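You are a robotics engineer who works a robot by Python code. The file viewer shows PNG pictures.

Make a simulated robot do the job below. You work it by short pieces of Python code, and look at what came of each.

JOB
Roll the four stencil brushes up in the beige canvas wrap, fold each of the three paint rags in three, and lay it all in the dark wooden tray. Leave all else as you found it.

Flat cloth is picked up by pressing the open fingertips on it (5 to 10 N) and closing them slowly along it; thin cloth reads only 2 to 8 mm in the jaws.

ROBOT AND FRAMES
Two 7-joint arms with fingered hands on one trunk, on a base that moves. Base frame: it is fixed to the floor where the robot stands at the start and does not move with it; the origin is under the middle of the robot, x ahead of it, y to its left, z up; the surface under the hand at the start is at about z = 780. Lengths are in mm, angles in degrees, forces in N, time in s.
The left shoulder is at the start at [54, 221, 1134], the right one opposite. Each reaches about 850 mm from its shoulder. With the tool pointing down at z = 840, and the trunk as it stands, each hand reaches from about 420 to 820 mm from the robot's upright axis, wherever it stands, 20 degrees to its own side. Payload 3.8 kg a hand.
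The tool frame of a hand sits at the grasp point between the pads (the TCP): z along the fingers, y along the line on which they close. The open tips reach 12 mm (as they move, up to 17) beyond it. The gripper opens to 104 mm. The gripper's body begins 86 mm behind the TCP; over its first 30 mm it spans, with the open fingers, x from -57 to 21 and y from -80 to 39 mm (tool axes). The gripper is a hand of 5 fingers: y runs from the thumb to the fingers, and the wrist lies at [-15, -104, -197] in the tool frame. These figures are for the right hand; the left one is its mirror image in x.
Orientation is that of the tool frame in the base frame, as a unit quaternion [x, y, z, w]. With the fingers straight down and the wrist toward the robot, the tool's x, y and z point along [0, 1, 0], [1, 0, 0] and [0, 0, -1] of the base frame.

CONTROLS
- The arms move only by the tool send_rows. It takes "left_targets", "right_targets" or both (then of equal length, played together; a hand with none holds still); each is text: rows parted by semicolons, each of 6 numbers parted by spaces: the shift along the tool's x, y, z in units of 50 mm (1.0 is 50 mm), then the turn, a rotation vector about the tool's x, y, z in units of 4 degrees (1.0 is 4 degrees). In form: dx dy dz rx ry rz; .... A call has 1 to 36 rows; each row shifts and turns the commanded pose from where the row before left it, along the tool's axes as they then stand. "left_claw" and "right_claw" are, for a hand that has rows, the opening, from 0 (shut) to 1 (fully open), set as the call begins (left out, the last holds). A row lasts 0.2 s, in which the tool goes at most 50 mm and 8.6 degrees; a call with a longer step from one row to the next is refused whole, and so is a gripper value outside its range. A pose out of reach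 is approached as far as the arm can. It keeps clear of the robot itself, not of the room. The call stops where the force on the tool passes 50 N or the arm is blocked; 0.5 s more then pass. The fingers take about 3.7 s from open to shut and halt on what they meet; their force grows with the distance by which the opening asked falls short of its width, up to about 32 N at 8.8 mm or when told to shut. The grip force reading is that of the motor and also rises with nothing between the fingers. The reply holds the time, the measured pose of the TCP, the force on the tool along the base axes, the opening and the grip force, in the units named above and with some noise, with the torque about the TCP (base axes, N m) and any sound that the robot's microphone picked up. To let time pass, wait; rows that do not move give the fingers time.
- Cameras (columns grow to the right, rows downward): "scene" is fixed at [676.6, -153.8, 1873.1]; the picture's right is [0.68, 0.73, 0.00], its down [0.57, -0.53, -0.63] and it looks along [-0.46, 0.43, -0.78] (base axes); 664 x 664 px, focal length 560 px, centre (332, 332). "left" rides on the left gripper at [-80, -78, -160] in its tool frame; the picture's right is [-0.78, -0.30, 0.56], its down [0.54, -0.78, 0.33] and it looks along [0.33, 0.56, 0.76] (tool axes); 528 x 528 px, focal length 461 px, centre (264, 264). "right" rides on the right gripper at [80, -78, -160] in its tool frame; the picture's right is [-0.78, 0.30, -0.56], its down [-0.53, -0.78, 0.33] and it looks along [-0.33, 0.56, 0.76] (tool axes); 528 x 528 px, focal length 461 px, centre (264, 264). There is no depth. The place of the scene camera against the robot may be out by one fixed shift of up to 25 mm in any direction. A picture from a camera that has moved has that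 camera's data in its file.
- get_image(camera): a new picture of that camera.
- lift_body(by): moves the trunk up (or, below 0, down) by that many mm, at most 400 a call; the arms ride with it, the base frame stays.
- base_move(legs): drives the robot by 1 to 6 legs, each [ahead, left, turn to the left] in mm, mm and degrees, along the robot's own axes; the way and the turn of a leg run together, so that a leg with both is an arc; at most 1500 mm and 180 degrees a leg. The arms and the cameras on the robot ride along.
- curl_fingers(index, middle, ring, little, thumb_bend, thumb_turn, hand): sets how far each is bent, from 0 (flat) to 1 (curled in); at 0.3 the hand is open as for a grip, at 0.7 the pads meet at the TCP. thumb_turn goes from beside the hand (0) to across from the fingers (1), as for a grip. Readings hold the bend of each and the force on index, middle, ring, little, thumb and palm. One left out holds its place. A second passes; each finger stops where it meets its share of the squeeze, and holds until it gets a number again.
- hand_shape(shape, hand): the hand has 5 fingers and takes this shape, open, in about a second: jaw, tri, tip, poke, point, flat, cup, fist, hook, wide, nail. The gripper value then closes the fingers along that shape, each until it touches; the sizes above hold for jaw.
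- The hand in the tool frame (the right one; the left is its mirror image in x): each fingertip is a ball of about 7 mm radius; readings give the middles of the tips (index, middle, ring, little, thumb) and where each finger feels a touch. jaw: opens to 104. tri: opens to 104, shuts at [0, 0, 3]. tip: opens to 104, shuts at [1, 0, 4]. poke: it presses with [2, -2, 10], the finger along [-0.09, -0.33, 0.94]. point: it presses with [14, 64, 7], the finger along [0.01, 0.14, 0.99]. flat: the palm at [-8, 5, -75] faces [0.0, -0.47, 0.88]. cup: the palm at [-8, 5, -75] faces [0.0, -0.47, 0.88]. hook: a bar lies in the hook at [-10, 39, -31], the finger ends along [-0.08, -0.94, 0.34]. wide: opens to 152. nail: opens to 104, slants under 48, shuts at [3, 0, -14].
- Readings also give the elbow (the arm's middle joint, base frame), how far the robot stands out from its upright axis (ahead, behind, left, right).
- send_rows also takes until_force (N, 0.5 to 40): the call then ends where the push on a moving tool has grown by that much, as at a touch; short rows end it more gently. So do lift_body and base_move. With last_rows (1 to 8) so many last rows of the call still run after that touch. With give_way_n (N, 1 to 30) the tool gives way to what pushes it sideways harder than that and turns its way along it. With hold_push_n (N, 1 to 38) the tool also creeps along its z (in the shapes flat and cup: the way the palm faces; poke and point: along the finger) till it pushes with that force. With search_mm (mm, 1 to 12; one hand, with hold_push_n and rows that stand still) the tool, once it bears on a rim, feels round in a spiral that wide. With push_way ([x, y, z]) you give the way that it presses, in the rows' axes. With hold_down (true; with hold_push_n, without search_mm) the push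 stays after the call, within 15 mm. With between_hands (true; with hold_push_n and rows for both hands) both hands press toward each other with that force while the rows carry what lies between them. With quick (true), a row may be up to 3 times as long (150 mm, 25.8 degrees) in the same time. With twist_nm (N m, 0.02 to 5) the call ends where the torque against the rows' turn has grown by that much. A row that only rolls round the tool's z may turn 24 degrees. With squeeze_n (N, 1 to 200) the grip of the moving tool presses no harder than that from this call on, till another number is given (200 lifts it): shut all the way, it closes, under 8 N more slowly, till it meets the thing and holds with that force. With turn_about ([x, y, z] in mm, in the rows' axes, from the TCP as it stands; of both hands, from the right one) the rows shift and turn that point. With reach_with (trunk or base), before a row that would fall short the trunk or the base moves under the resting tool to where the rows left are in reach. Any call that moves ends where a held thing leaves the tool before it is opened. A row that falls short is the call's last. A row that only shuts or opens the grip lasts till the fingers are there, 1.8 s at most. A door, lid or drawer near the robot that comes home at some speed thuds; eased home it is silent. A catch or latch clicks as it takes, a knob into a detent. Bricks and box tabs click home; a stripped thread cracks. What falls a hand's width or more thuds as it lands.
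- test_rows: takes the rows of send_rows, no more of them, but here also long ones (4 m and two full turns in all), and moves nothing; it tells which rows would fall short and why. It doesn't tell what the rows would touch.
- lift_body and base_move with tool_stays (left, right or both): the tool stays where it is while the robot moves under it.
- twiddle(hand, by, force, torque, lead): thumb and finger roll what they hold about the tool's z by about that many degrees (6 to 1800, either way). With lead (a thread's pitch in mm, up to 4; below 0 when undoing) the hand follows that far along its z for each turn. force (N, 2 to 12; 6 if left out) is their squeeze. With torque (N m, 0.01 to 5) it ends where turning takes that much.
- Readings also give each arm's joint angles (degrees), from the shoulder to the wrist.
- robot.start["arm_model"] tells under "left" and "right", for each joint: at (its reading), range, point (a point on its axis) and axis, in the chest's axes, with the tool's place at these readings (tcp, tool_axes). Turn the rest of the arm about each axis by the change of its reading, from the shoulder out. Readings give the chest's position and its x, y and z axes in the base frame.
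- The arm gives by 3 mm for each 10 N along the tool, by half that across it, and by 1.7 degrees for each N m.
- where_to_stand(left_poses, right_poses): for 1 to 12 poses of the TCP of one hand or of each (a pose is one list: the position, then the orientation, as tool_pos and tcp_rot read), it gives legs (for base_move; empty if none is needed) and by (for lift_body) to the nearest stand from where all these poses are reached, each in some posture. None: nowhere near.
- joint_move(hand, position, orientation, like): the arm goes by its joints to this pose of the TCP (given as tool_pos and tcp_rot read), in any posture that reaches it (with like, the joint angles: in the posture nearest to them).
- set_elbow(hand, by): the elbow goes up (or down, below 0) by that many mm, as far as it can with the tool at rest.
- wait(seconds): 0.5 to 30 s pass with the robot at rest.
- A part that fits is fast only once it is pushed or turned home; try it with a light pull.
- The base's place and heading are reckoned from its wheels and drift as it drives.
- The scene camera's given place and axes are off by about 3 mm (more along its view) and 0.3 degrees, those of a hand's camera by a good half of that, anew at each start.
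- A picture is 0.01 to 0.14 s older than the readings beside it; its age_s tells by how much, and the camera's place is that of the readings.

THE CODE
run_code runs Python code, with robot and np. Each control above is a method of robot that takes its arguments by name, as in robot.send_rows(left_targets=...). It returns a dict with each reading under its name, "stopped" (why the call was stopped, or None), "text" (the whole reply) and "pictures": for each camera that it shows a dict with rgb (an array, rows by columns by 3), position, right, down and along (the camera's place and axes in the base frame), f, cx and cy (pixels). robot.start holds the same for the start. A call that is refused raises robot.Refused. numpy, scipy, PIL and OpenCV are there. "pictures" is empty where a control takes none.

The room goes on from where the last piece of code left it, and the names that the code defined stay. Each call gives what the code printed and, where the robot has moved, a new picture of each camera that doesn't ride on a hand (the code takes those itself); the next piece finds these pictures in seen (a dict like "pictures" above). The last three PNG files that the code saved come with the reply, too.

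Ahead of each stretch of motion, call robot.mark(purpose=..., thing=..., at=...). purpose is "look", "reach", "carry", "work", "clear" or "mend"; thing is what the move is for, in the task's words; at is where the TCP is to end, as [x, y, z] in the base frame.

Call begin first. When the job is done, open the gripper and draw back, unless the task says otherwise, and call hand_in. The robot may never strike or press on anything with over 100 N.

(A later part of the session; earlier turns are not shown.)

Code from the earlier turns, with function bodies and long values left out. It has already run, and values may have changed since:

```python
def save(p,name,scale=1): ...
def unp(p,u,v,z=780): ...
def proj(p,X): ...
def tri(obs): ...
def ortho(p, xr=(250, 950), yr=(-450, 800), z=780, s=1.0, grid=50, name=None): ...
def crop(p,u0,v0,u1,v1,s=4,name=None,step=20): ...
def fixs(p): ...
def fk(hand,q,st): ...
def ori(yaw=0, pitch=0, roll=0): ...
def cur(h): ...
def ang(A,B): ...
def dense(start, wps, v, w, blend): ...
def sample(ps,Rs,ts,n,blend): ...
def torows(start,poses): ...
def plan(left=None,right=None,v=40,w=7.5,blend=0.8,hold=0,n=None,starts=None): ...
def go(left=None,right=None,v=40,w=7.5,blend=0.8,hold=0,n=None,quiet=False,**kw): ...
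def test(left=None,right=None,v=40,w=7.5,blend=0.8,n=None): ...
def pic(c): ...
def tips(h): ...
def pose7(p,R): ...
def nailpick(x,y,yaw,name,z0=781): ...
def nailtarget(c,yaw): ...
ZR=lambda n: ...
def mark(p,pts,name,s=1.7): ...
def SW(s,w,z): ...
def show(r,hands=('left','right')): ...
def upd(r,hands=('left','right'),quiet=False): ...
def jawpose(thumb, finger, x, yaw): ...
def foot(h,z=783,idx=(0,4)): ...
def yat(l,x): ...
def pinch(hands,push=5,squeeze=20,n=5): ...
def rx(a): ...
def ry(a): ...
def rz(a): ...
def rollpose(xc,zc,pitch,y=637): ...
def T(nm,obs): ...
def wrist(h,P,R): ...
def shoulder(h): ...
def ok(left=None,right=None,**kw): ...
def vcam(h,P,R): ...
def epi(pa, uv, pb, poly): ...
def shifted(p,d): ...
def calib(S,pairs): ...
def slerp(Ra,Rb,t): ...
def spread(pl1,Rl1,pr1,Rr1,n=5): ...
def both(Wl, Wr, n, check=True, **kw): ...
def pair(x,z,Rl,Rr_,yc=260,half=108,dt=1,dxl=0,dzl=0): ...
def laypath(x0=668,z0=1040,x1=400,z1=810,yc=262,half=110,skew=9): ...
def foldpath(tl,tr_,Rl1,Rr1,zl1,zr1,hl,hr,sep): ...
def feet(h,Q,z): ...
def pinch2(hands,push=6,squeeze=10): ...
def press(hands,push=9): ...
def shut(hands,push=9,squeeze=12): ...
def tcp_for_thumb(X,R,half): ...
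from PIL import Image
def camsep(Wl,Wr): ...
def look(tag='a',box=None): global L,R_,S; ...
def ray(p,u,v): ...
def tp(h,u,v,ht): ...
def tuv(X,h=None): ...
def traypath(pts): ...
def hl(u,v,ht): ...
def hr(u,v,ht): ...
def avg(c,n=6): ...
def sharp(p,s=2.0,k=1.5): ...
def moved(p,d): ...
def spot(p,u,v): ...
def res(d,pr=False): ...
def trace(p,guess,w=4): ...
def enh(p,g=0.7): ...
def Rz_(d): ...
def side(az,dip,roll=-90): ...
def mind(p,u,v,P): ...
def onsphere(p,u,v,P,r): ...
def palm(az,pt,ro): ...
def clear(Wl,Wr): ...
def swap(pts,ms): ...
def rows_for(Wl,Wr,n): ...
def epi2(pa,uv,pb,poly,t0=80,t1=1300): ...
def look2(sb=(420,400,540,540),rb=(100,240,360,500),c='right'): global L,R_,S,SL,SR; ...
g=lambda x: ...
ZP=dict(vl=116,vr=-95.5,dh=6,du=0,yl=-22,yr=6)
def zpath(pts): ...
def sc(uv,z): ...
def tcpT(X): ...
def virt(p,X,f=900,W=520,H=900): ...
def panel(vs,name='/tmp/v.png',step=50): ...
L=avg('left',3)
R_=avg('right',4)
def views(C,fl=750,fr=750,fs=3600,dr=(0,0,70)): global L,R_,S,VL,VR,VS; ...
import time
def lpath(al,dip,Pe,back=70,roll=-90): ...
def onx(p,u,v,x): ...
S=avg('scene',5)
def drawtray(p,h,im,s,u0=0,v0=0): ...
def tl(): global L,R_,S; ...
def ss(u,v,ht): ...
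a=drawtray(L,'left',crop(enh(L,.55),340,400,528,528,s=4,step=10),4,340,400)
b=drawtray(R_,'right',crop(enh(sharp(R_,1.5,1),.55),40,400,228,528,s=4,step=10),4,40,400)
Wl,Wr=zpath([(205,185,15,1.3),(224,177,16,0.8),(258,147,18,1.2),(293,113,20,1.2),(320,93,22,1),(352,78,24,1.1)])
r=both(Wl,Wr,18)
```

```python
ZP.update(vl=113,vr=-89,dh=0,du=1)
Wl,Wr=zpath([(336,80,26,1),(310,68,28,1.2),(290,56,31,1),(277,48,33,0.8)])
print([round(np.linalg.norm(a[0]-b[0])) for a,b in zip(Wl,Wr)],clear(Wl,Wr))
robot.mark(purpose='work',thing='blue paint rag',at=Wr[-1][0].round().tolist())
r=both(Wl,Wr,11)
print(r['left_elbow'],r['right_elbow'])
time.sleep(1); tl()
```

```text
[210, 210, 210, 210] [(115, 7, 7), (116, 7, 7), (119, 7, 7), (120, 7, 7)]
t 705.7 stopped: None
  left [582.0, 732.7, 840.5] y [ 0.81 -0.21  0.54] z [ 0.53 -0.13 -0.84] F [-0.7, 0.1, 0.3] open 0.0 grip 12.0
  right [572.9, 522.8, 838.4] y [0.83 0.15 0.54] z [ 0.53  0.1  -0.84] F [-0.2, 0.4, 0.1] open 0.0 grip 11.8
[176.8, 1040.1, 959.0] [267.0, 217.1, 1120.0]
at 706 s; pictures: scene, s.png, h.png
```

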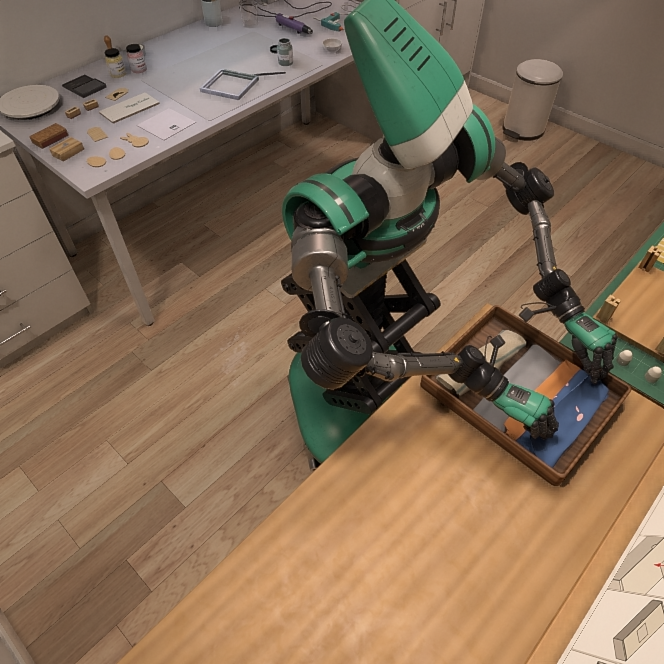

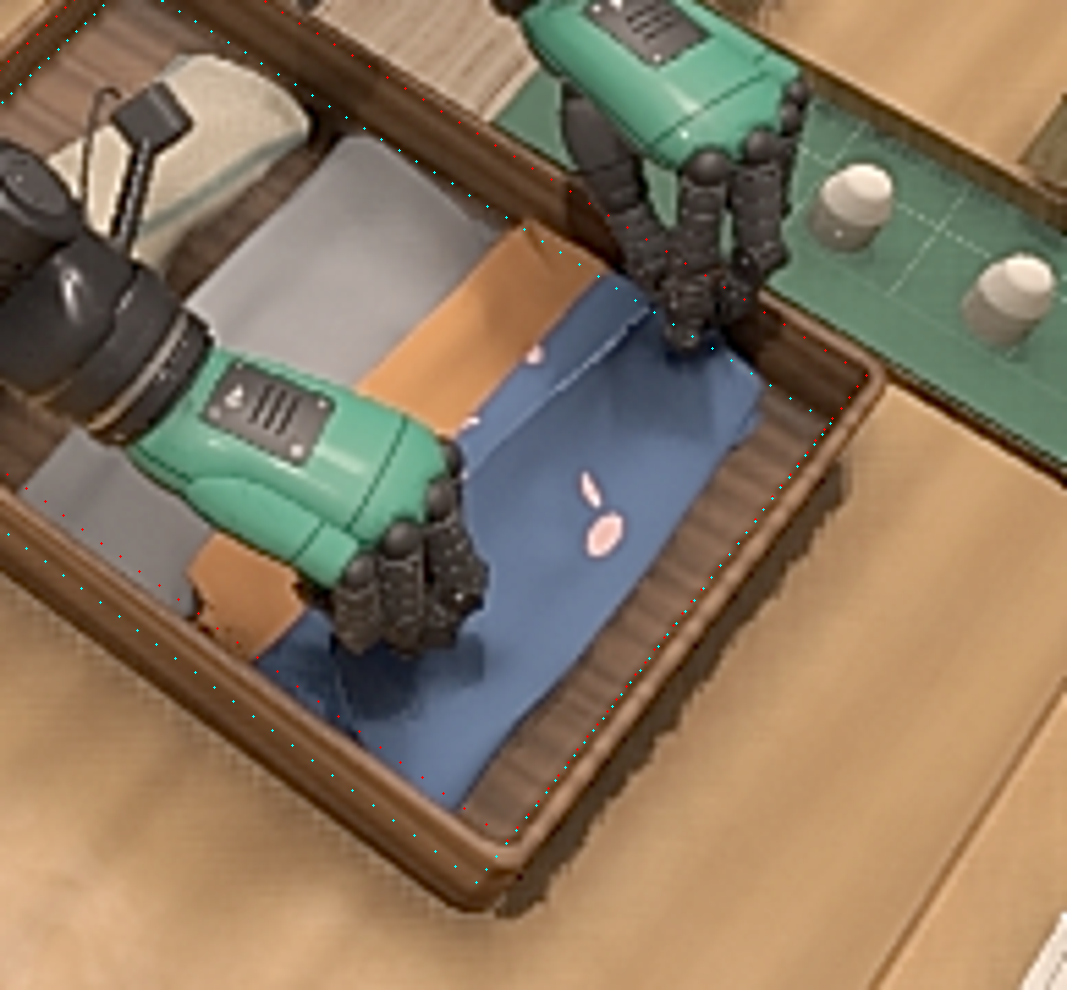

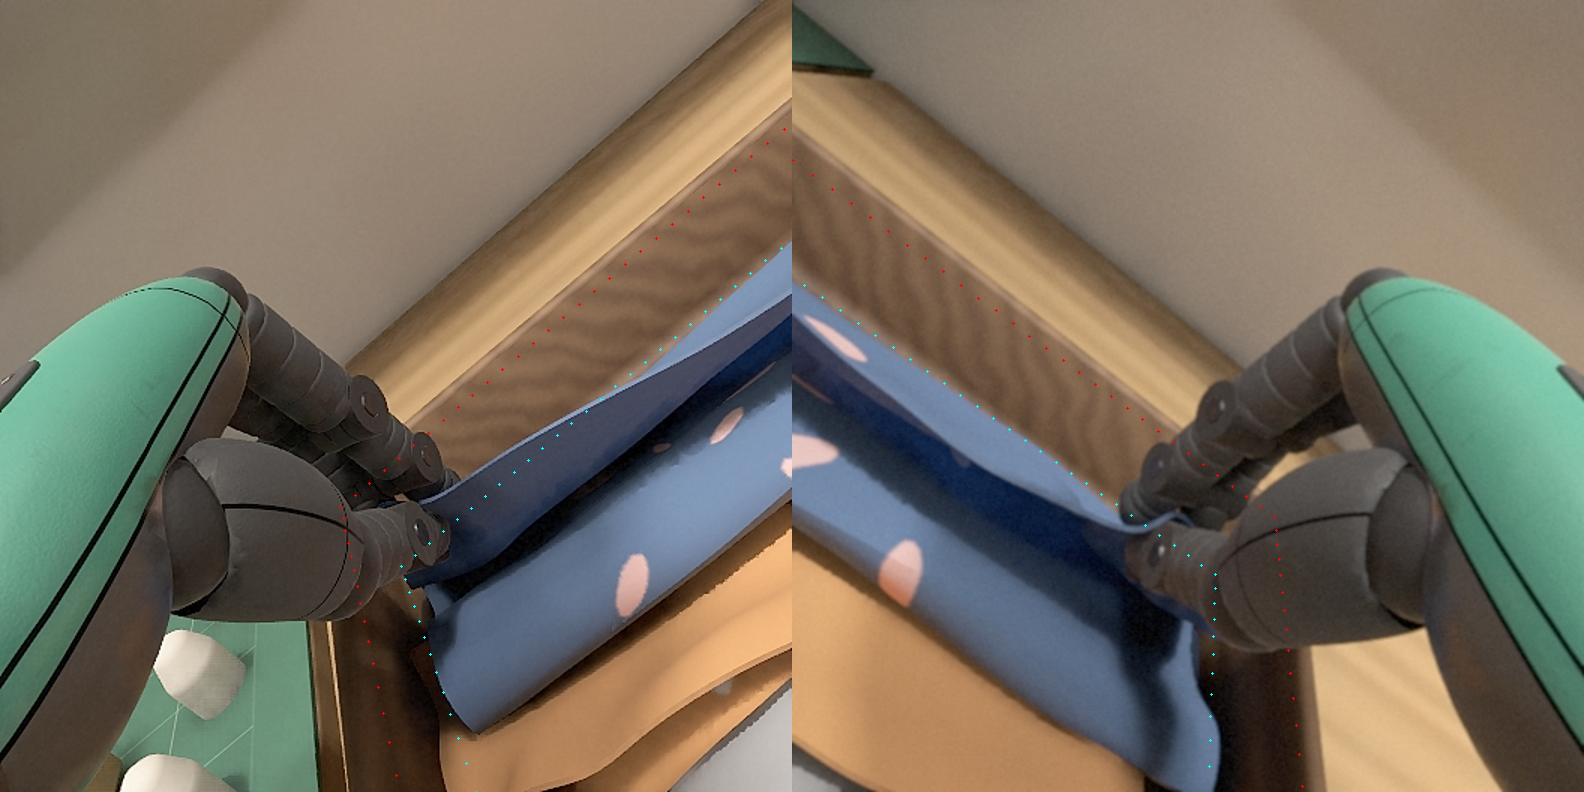

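```python
for ht in (8,16): print(ht,'c2',ss(765,385,ht),ss(745,440,ht),ss(640,580,ht),ss(530,705,ht),ss(458,805,ht))
for ht in (45,55): print(ht,'top edge',ss(645,313,ht),ss(557,388,ht),ss(470,470,ht),'A side',ss(335,660,ht),ss(345,715,ht))
print('left c1',hl(478,733,24),hl(700,570,24),' right c1',hr(1190,790,24),hr(1000,665,24))
print(tuv(cur('left')[0],'left'),tuv(cur('right')[0],'right'))
crop(enh(sharp(S,1.0,0.8),0.55),505,410,575,480,s=12,step=10,name='/tmp/c1.png')
```

```text
8 c2 [316.9 132.4   8. ] [323.8 101.8   8. ] [325.4  12.2   8. ] [322.2 -67.3   8. ] [ 324.  -123.6    8. ]
16 c2 [317.2 125.4  16. ] [324.1  95.   16. ] [325.6   6.1  16. ] [322.4 -72.8  16. ] [ 324.3 -128.7   16. ]
45 top edge [266.6  98.3  45. ] [259.4  40.4  45. ] [254.4 -18.   45. ] A side [ 261.4 -127.4   45. ] [ 276.3 -144.6   45. ]
55 top edge [267.4  89.5  55. ] [260.3  32.2  55. ] [255.3 -25.6  55. ] A side [ 262.3 -134.    55. ] [ 277.1 -151.    55. ]
left c1 [228.6 125.5  24. ] [225.1  65.4  24. ]  right c1 [ 223.2 -116.8   24. ] [225.1 -64.4  24. ]
[278.2 113.2  48. ] [275.8 -88.8  48.4]
at 706 s; pictures: c1.png
```

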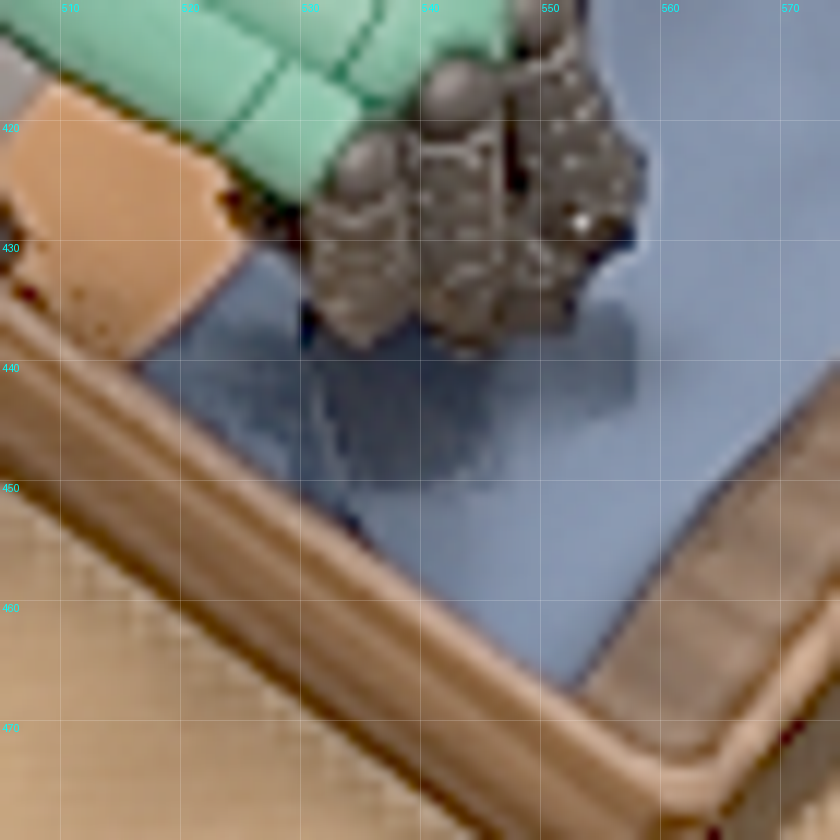

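```python
ZP.update(vl=113,vr=-88.5,dh=0,du=0.5)
Wl,Wr=zpath([(270,48,36,1)])
robot.mark(purpose='carry',thing='blue paint rag',at=Wr[-1][0].round().tolist())
r=both(Wl,Wr,2)
Wl,Wr=zpath([(269,48,36,1.6),(250,50,36,1),(230,55,36,1),(220,80,35,1),(226,143,32,1.3)])
robot.mark(purpose='clear',thing='blue paint rag',at=Wr[-1][0].round().tolist())
r=both(Wl,Wr,15,left_claw=0.17,right_claw=0.17)
print(r['left_elbow'],r['right_elbow'])
time.sleep(1); tl()
```

```text
t 706.5 stopped: None
  left [573.7, 732.7, 840.0] y [ 0.78 -0.2   0.59] z [ 0.57 -0.15 -0.81] F [-0.9, 0.0, 0.2] open 0.0 grip 12.0
  right [566.1, 523.1, 837.8] y [0.79 0.15 0.59] z [ 0.59  0.1  -0.8 ] F [-0.2, 0.6, 0.1] open 0.0 grip 11.8
t 710.3 stopped: None
  left [530.7, 730.0, 935.9] y [ 0.82 -0.21  0.53] z [ 0.51 -0.13 -0.85] F [-0.9, 0.1, 0.3] open 18.8 grip 0.1
  right [523.8, 520.2, 932.9] y [0.83 0.16 0.53] z [ 0.52  0.1  -0.85] F [-0.4, 0.4, 0.2] open 16.9 grip 0.1
[175.0, 1068.0, 992.8] [232.9, 183.0, 1169.0]
at 710 s; pictures: scene, s.png, h.png
```

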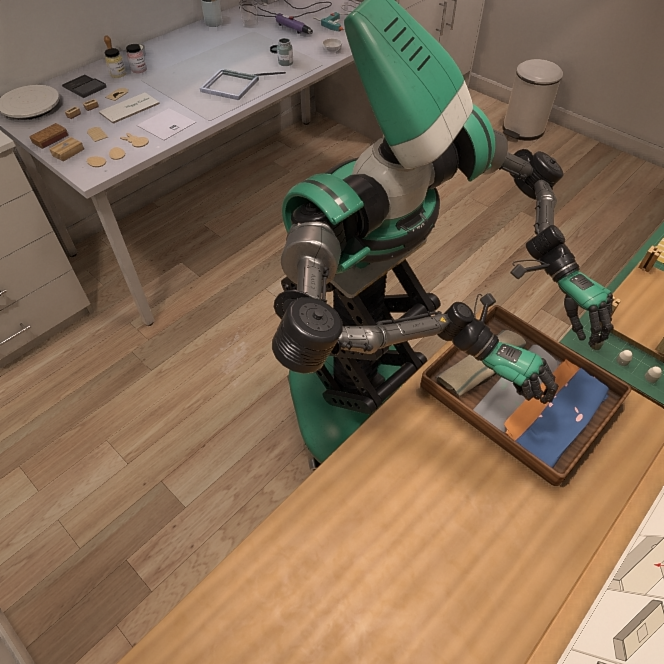

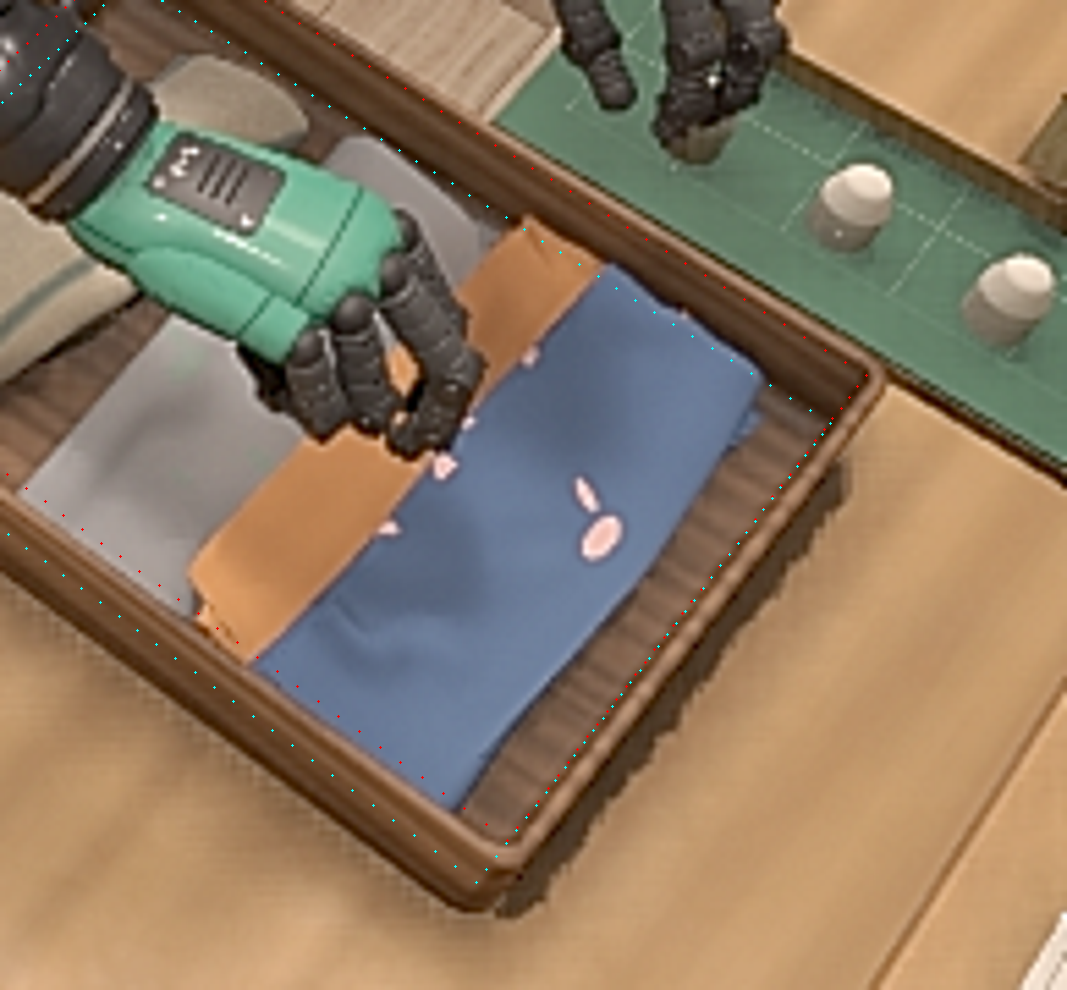

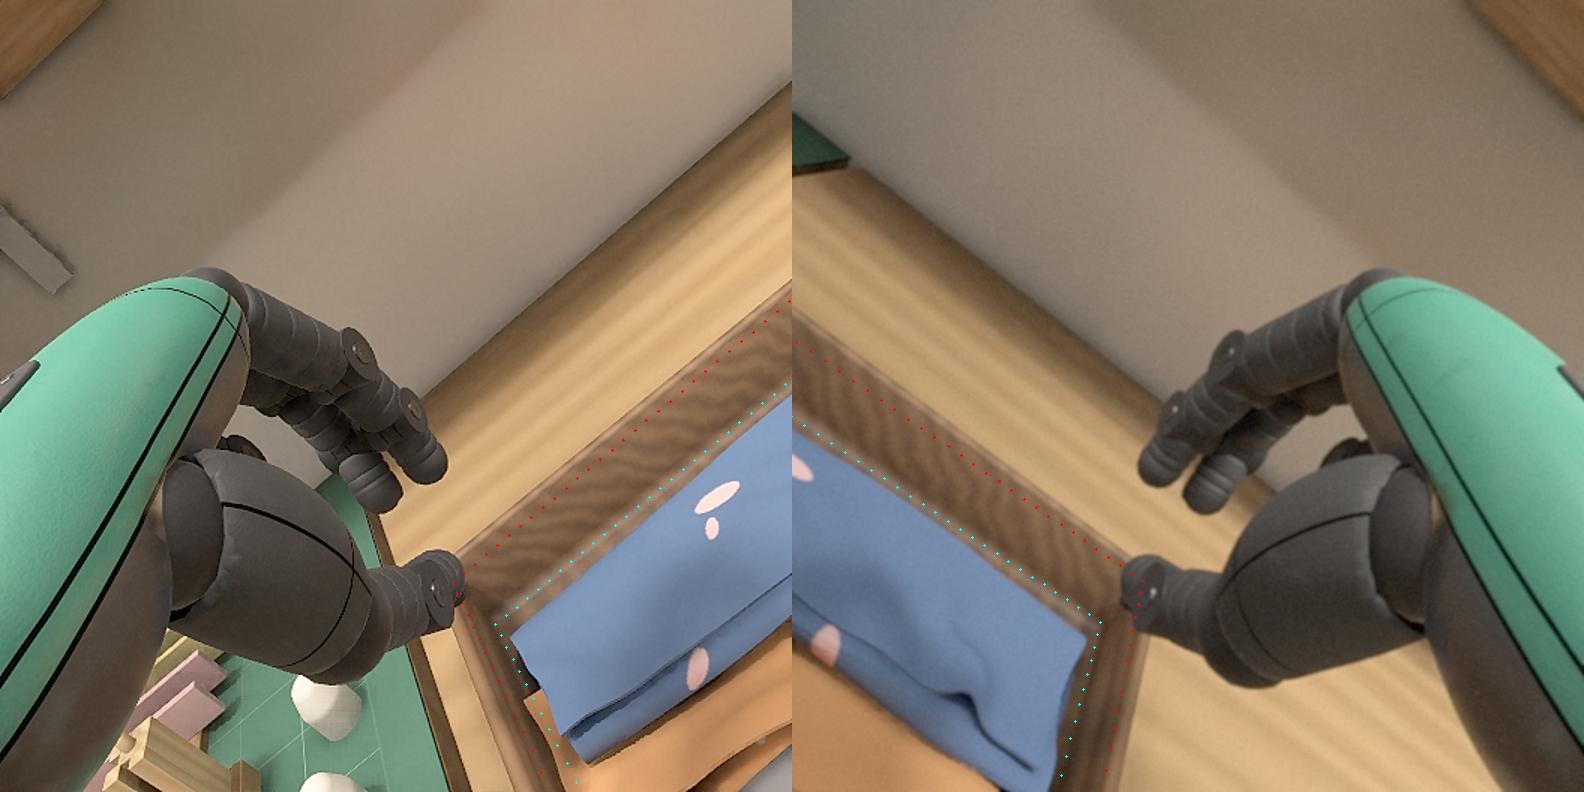

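```python
print('band',ss(607,268,26),ss(765,378,14),ss(255,662,26),ss(458,805,14))
Wl=[(np.array([440,775,1050.]),ori(-20,8),1)]; Wr=[(np.array([440,480,1050.]),ori(15,8),1)]
print(clear(Wl,Wr))
robot.mark(purpose='clear',thing='dark wooden tray',at=[440,480,1050])
r=both(Wl,Wr,10,left_claw=1,right_claw=1)
if r:
    print(r['left_elbow'],r['right_elbow'])
    time.sleep(2)
    S=avg('scene',4); L=avg('left',2); R_=avg('right',3)
    crop(enh(sharp(S,1.0,0.6),0.75),410,280,664,500,s=4.2,step=0,name='/tmp/s.png')
    Image.fromarray(np.hstack([enh(L,.8)['rgb'],enh(R_,.8)['rgb']])).resize((1584,792),Image.LANCZOS).save('/tmp/h.png')
```

```text
band [242.2 124.5  26. ] [315.5 130.4  14. ] [ 238.2 -137.1   26. ] [ 324.2 -127.4   14. ]
[(202, 7, 7)]
t 712.8 stopped: None
  left [439.9, 775.3, 1049.1] y [ 0.93 -0.34  0.15] z [ 0.14 -0.05 -0.99] F [-0.6, 0.1, 0.4] open 96.8 grip 0.0
  right [440.2, 480.5, 1050.6] y [0.96 0.26 0.14] z [ 0.13  0.04 -0.99] F [-0.3, 0.2, 0.1] open 99.1 grip 0.0
[190.0, 1095.9, 1077.8] [152.0, 147.9, 1231.0]
at 719 s; pictures: scene, s.png, h.png
```

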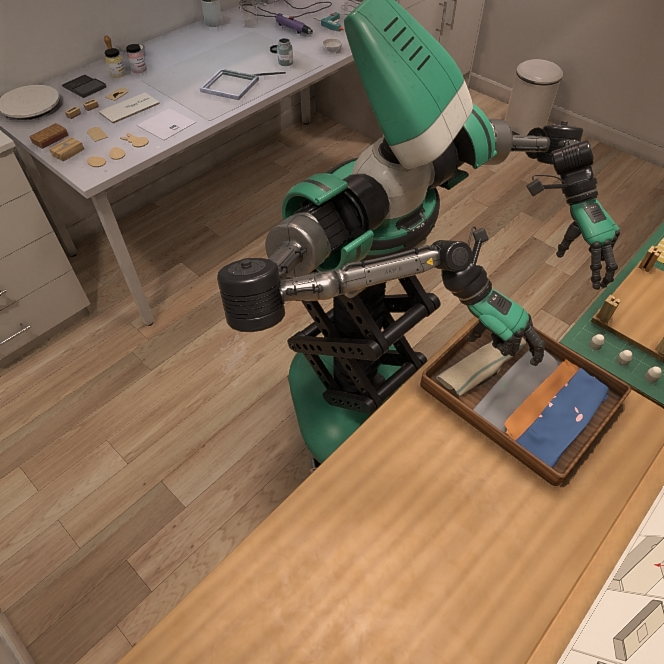

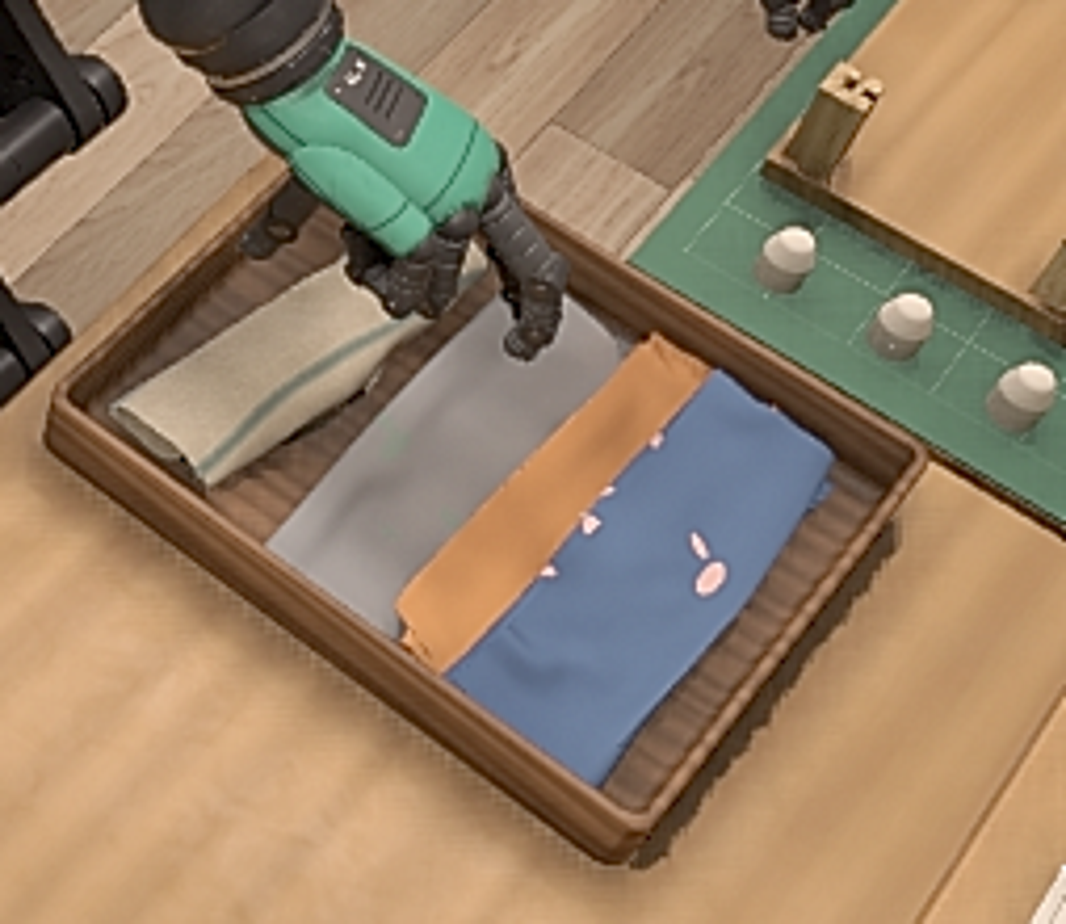

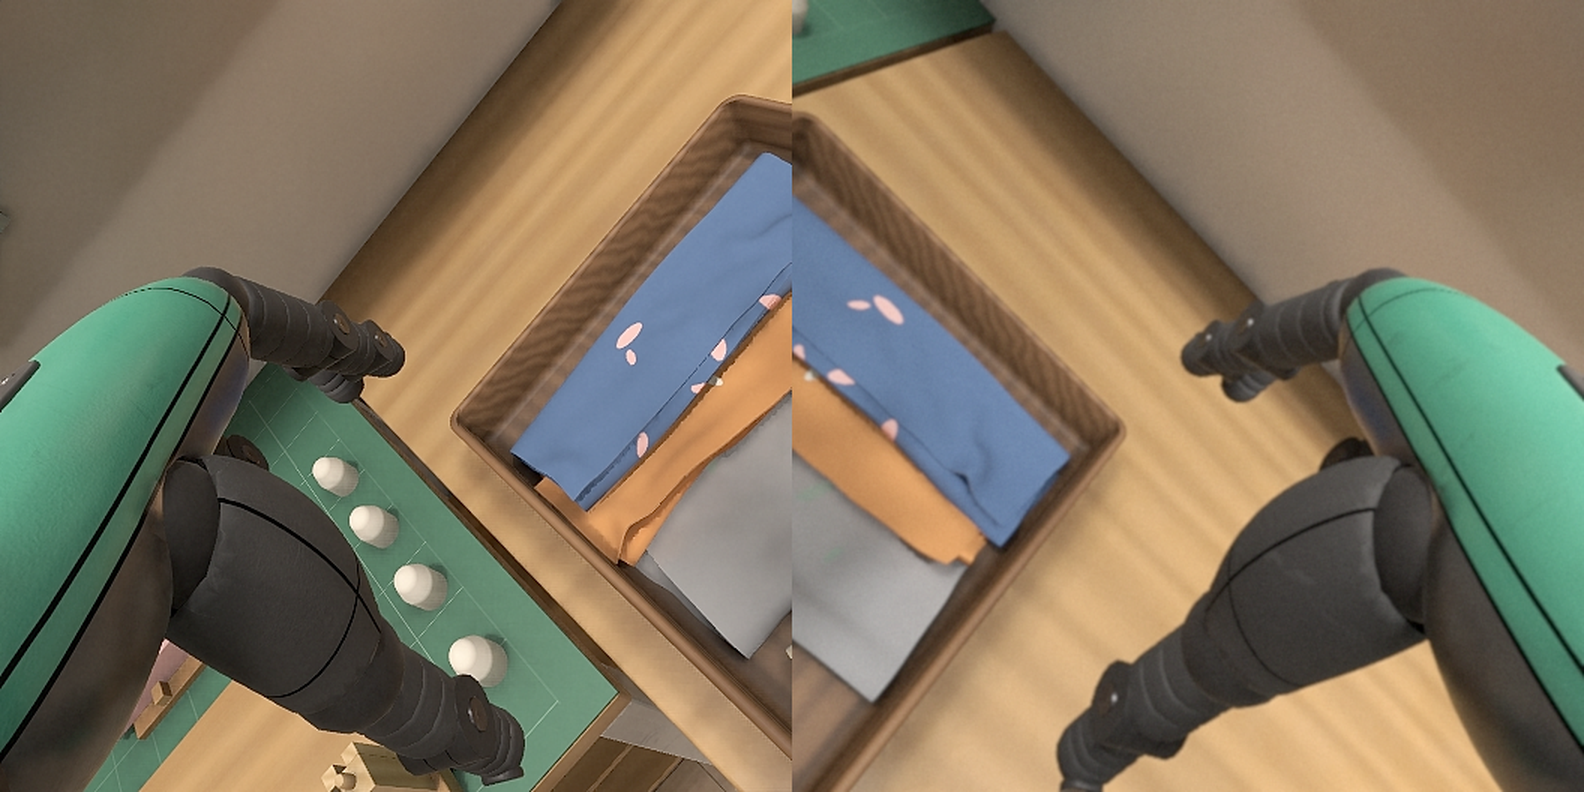

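```python
S0_=robot.start['pictures']['scene']['rgb']
S=avg('scene',4)
Image.fromarray(np.hstack([S0_,S['rgb']])).resize((1660,830),Image.LANCZOS).save('/tmp/c1.png')
a=Image.fromarray(S0_).crop((410,220,664,500)).resize((762,840),Image.BICUBIC); b=Image.fromarray(S['rgb']).crop((410,220,664,500)).resize((762,840),Image.BICUBIC)
Image.fromarray(np.hstack([a,b])).save('/tmp/c2.png')
crop(enh(sharp(S,1.0,0.8),0.6),425,325,535,405,s=9,step=0,name='/tmp/c3.png')
```

```text
at 722 s; pictures: c1.png, c2.png, c3.png
```

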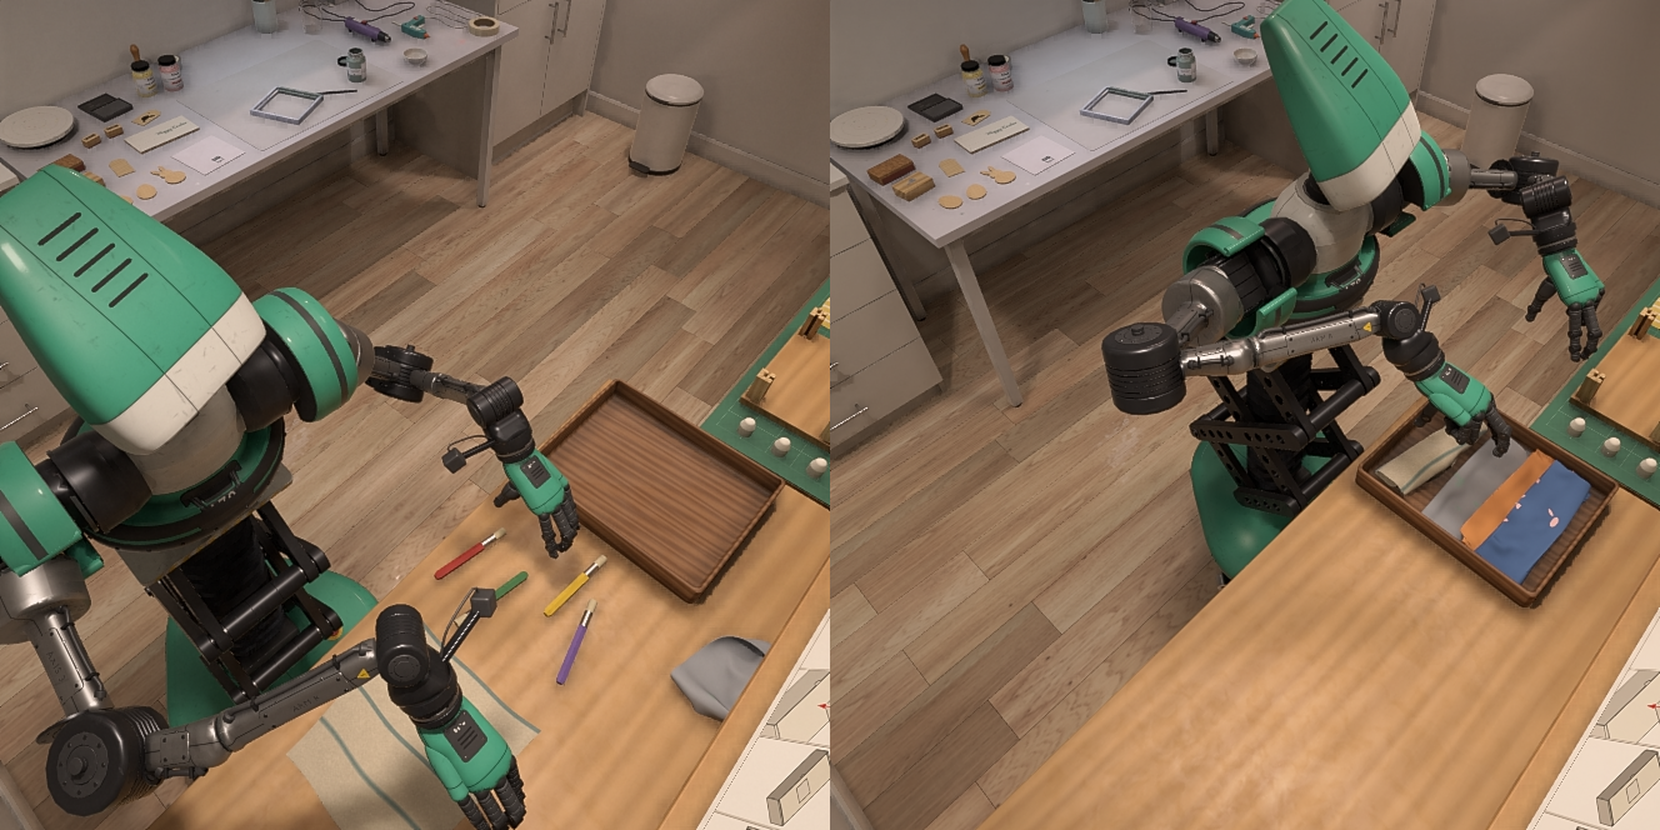

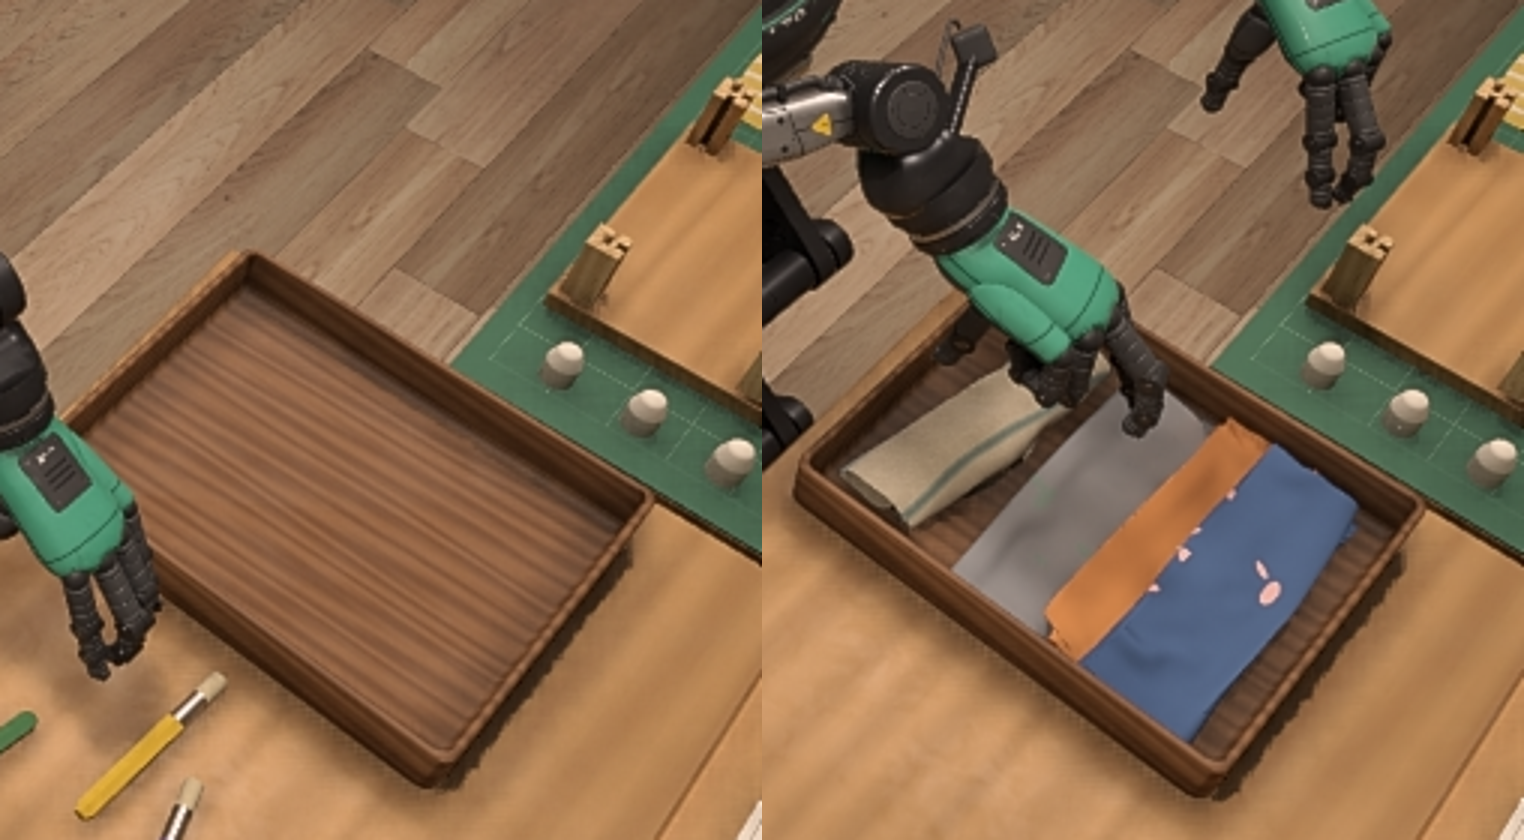

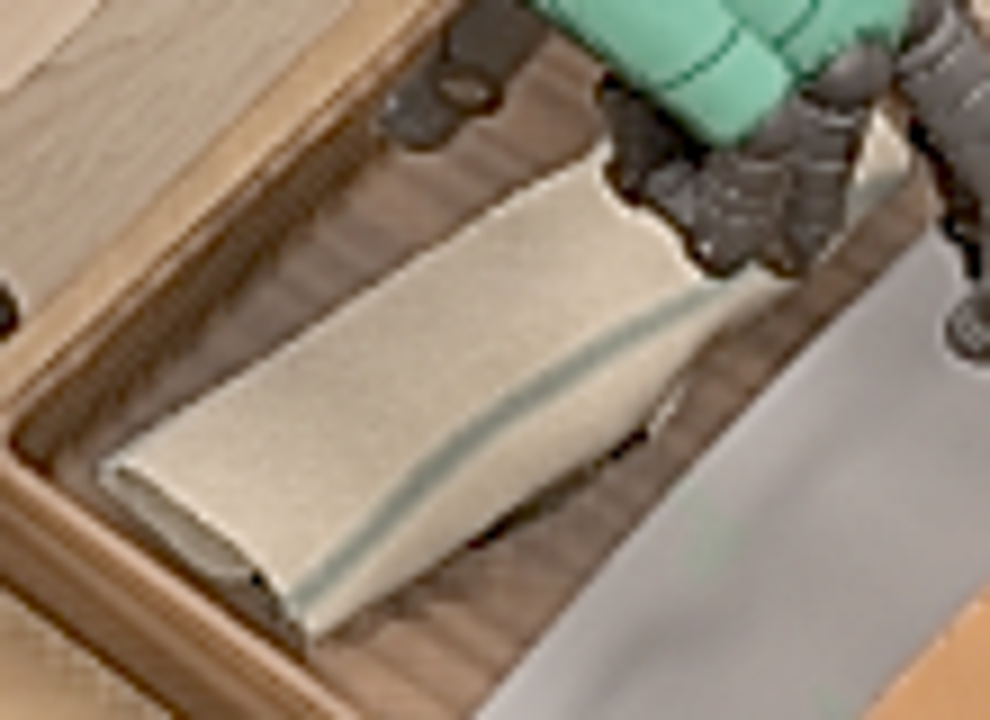

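Request:
hand_in()

```text
Handed in.
```

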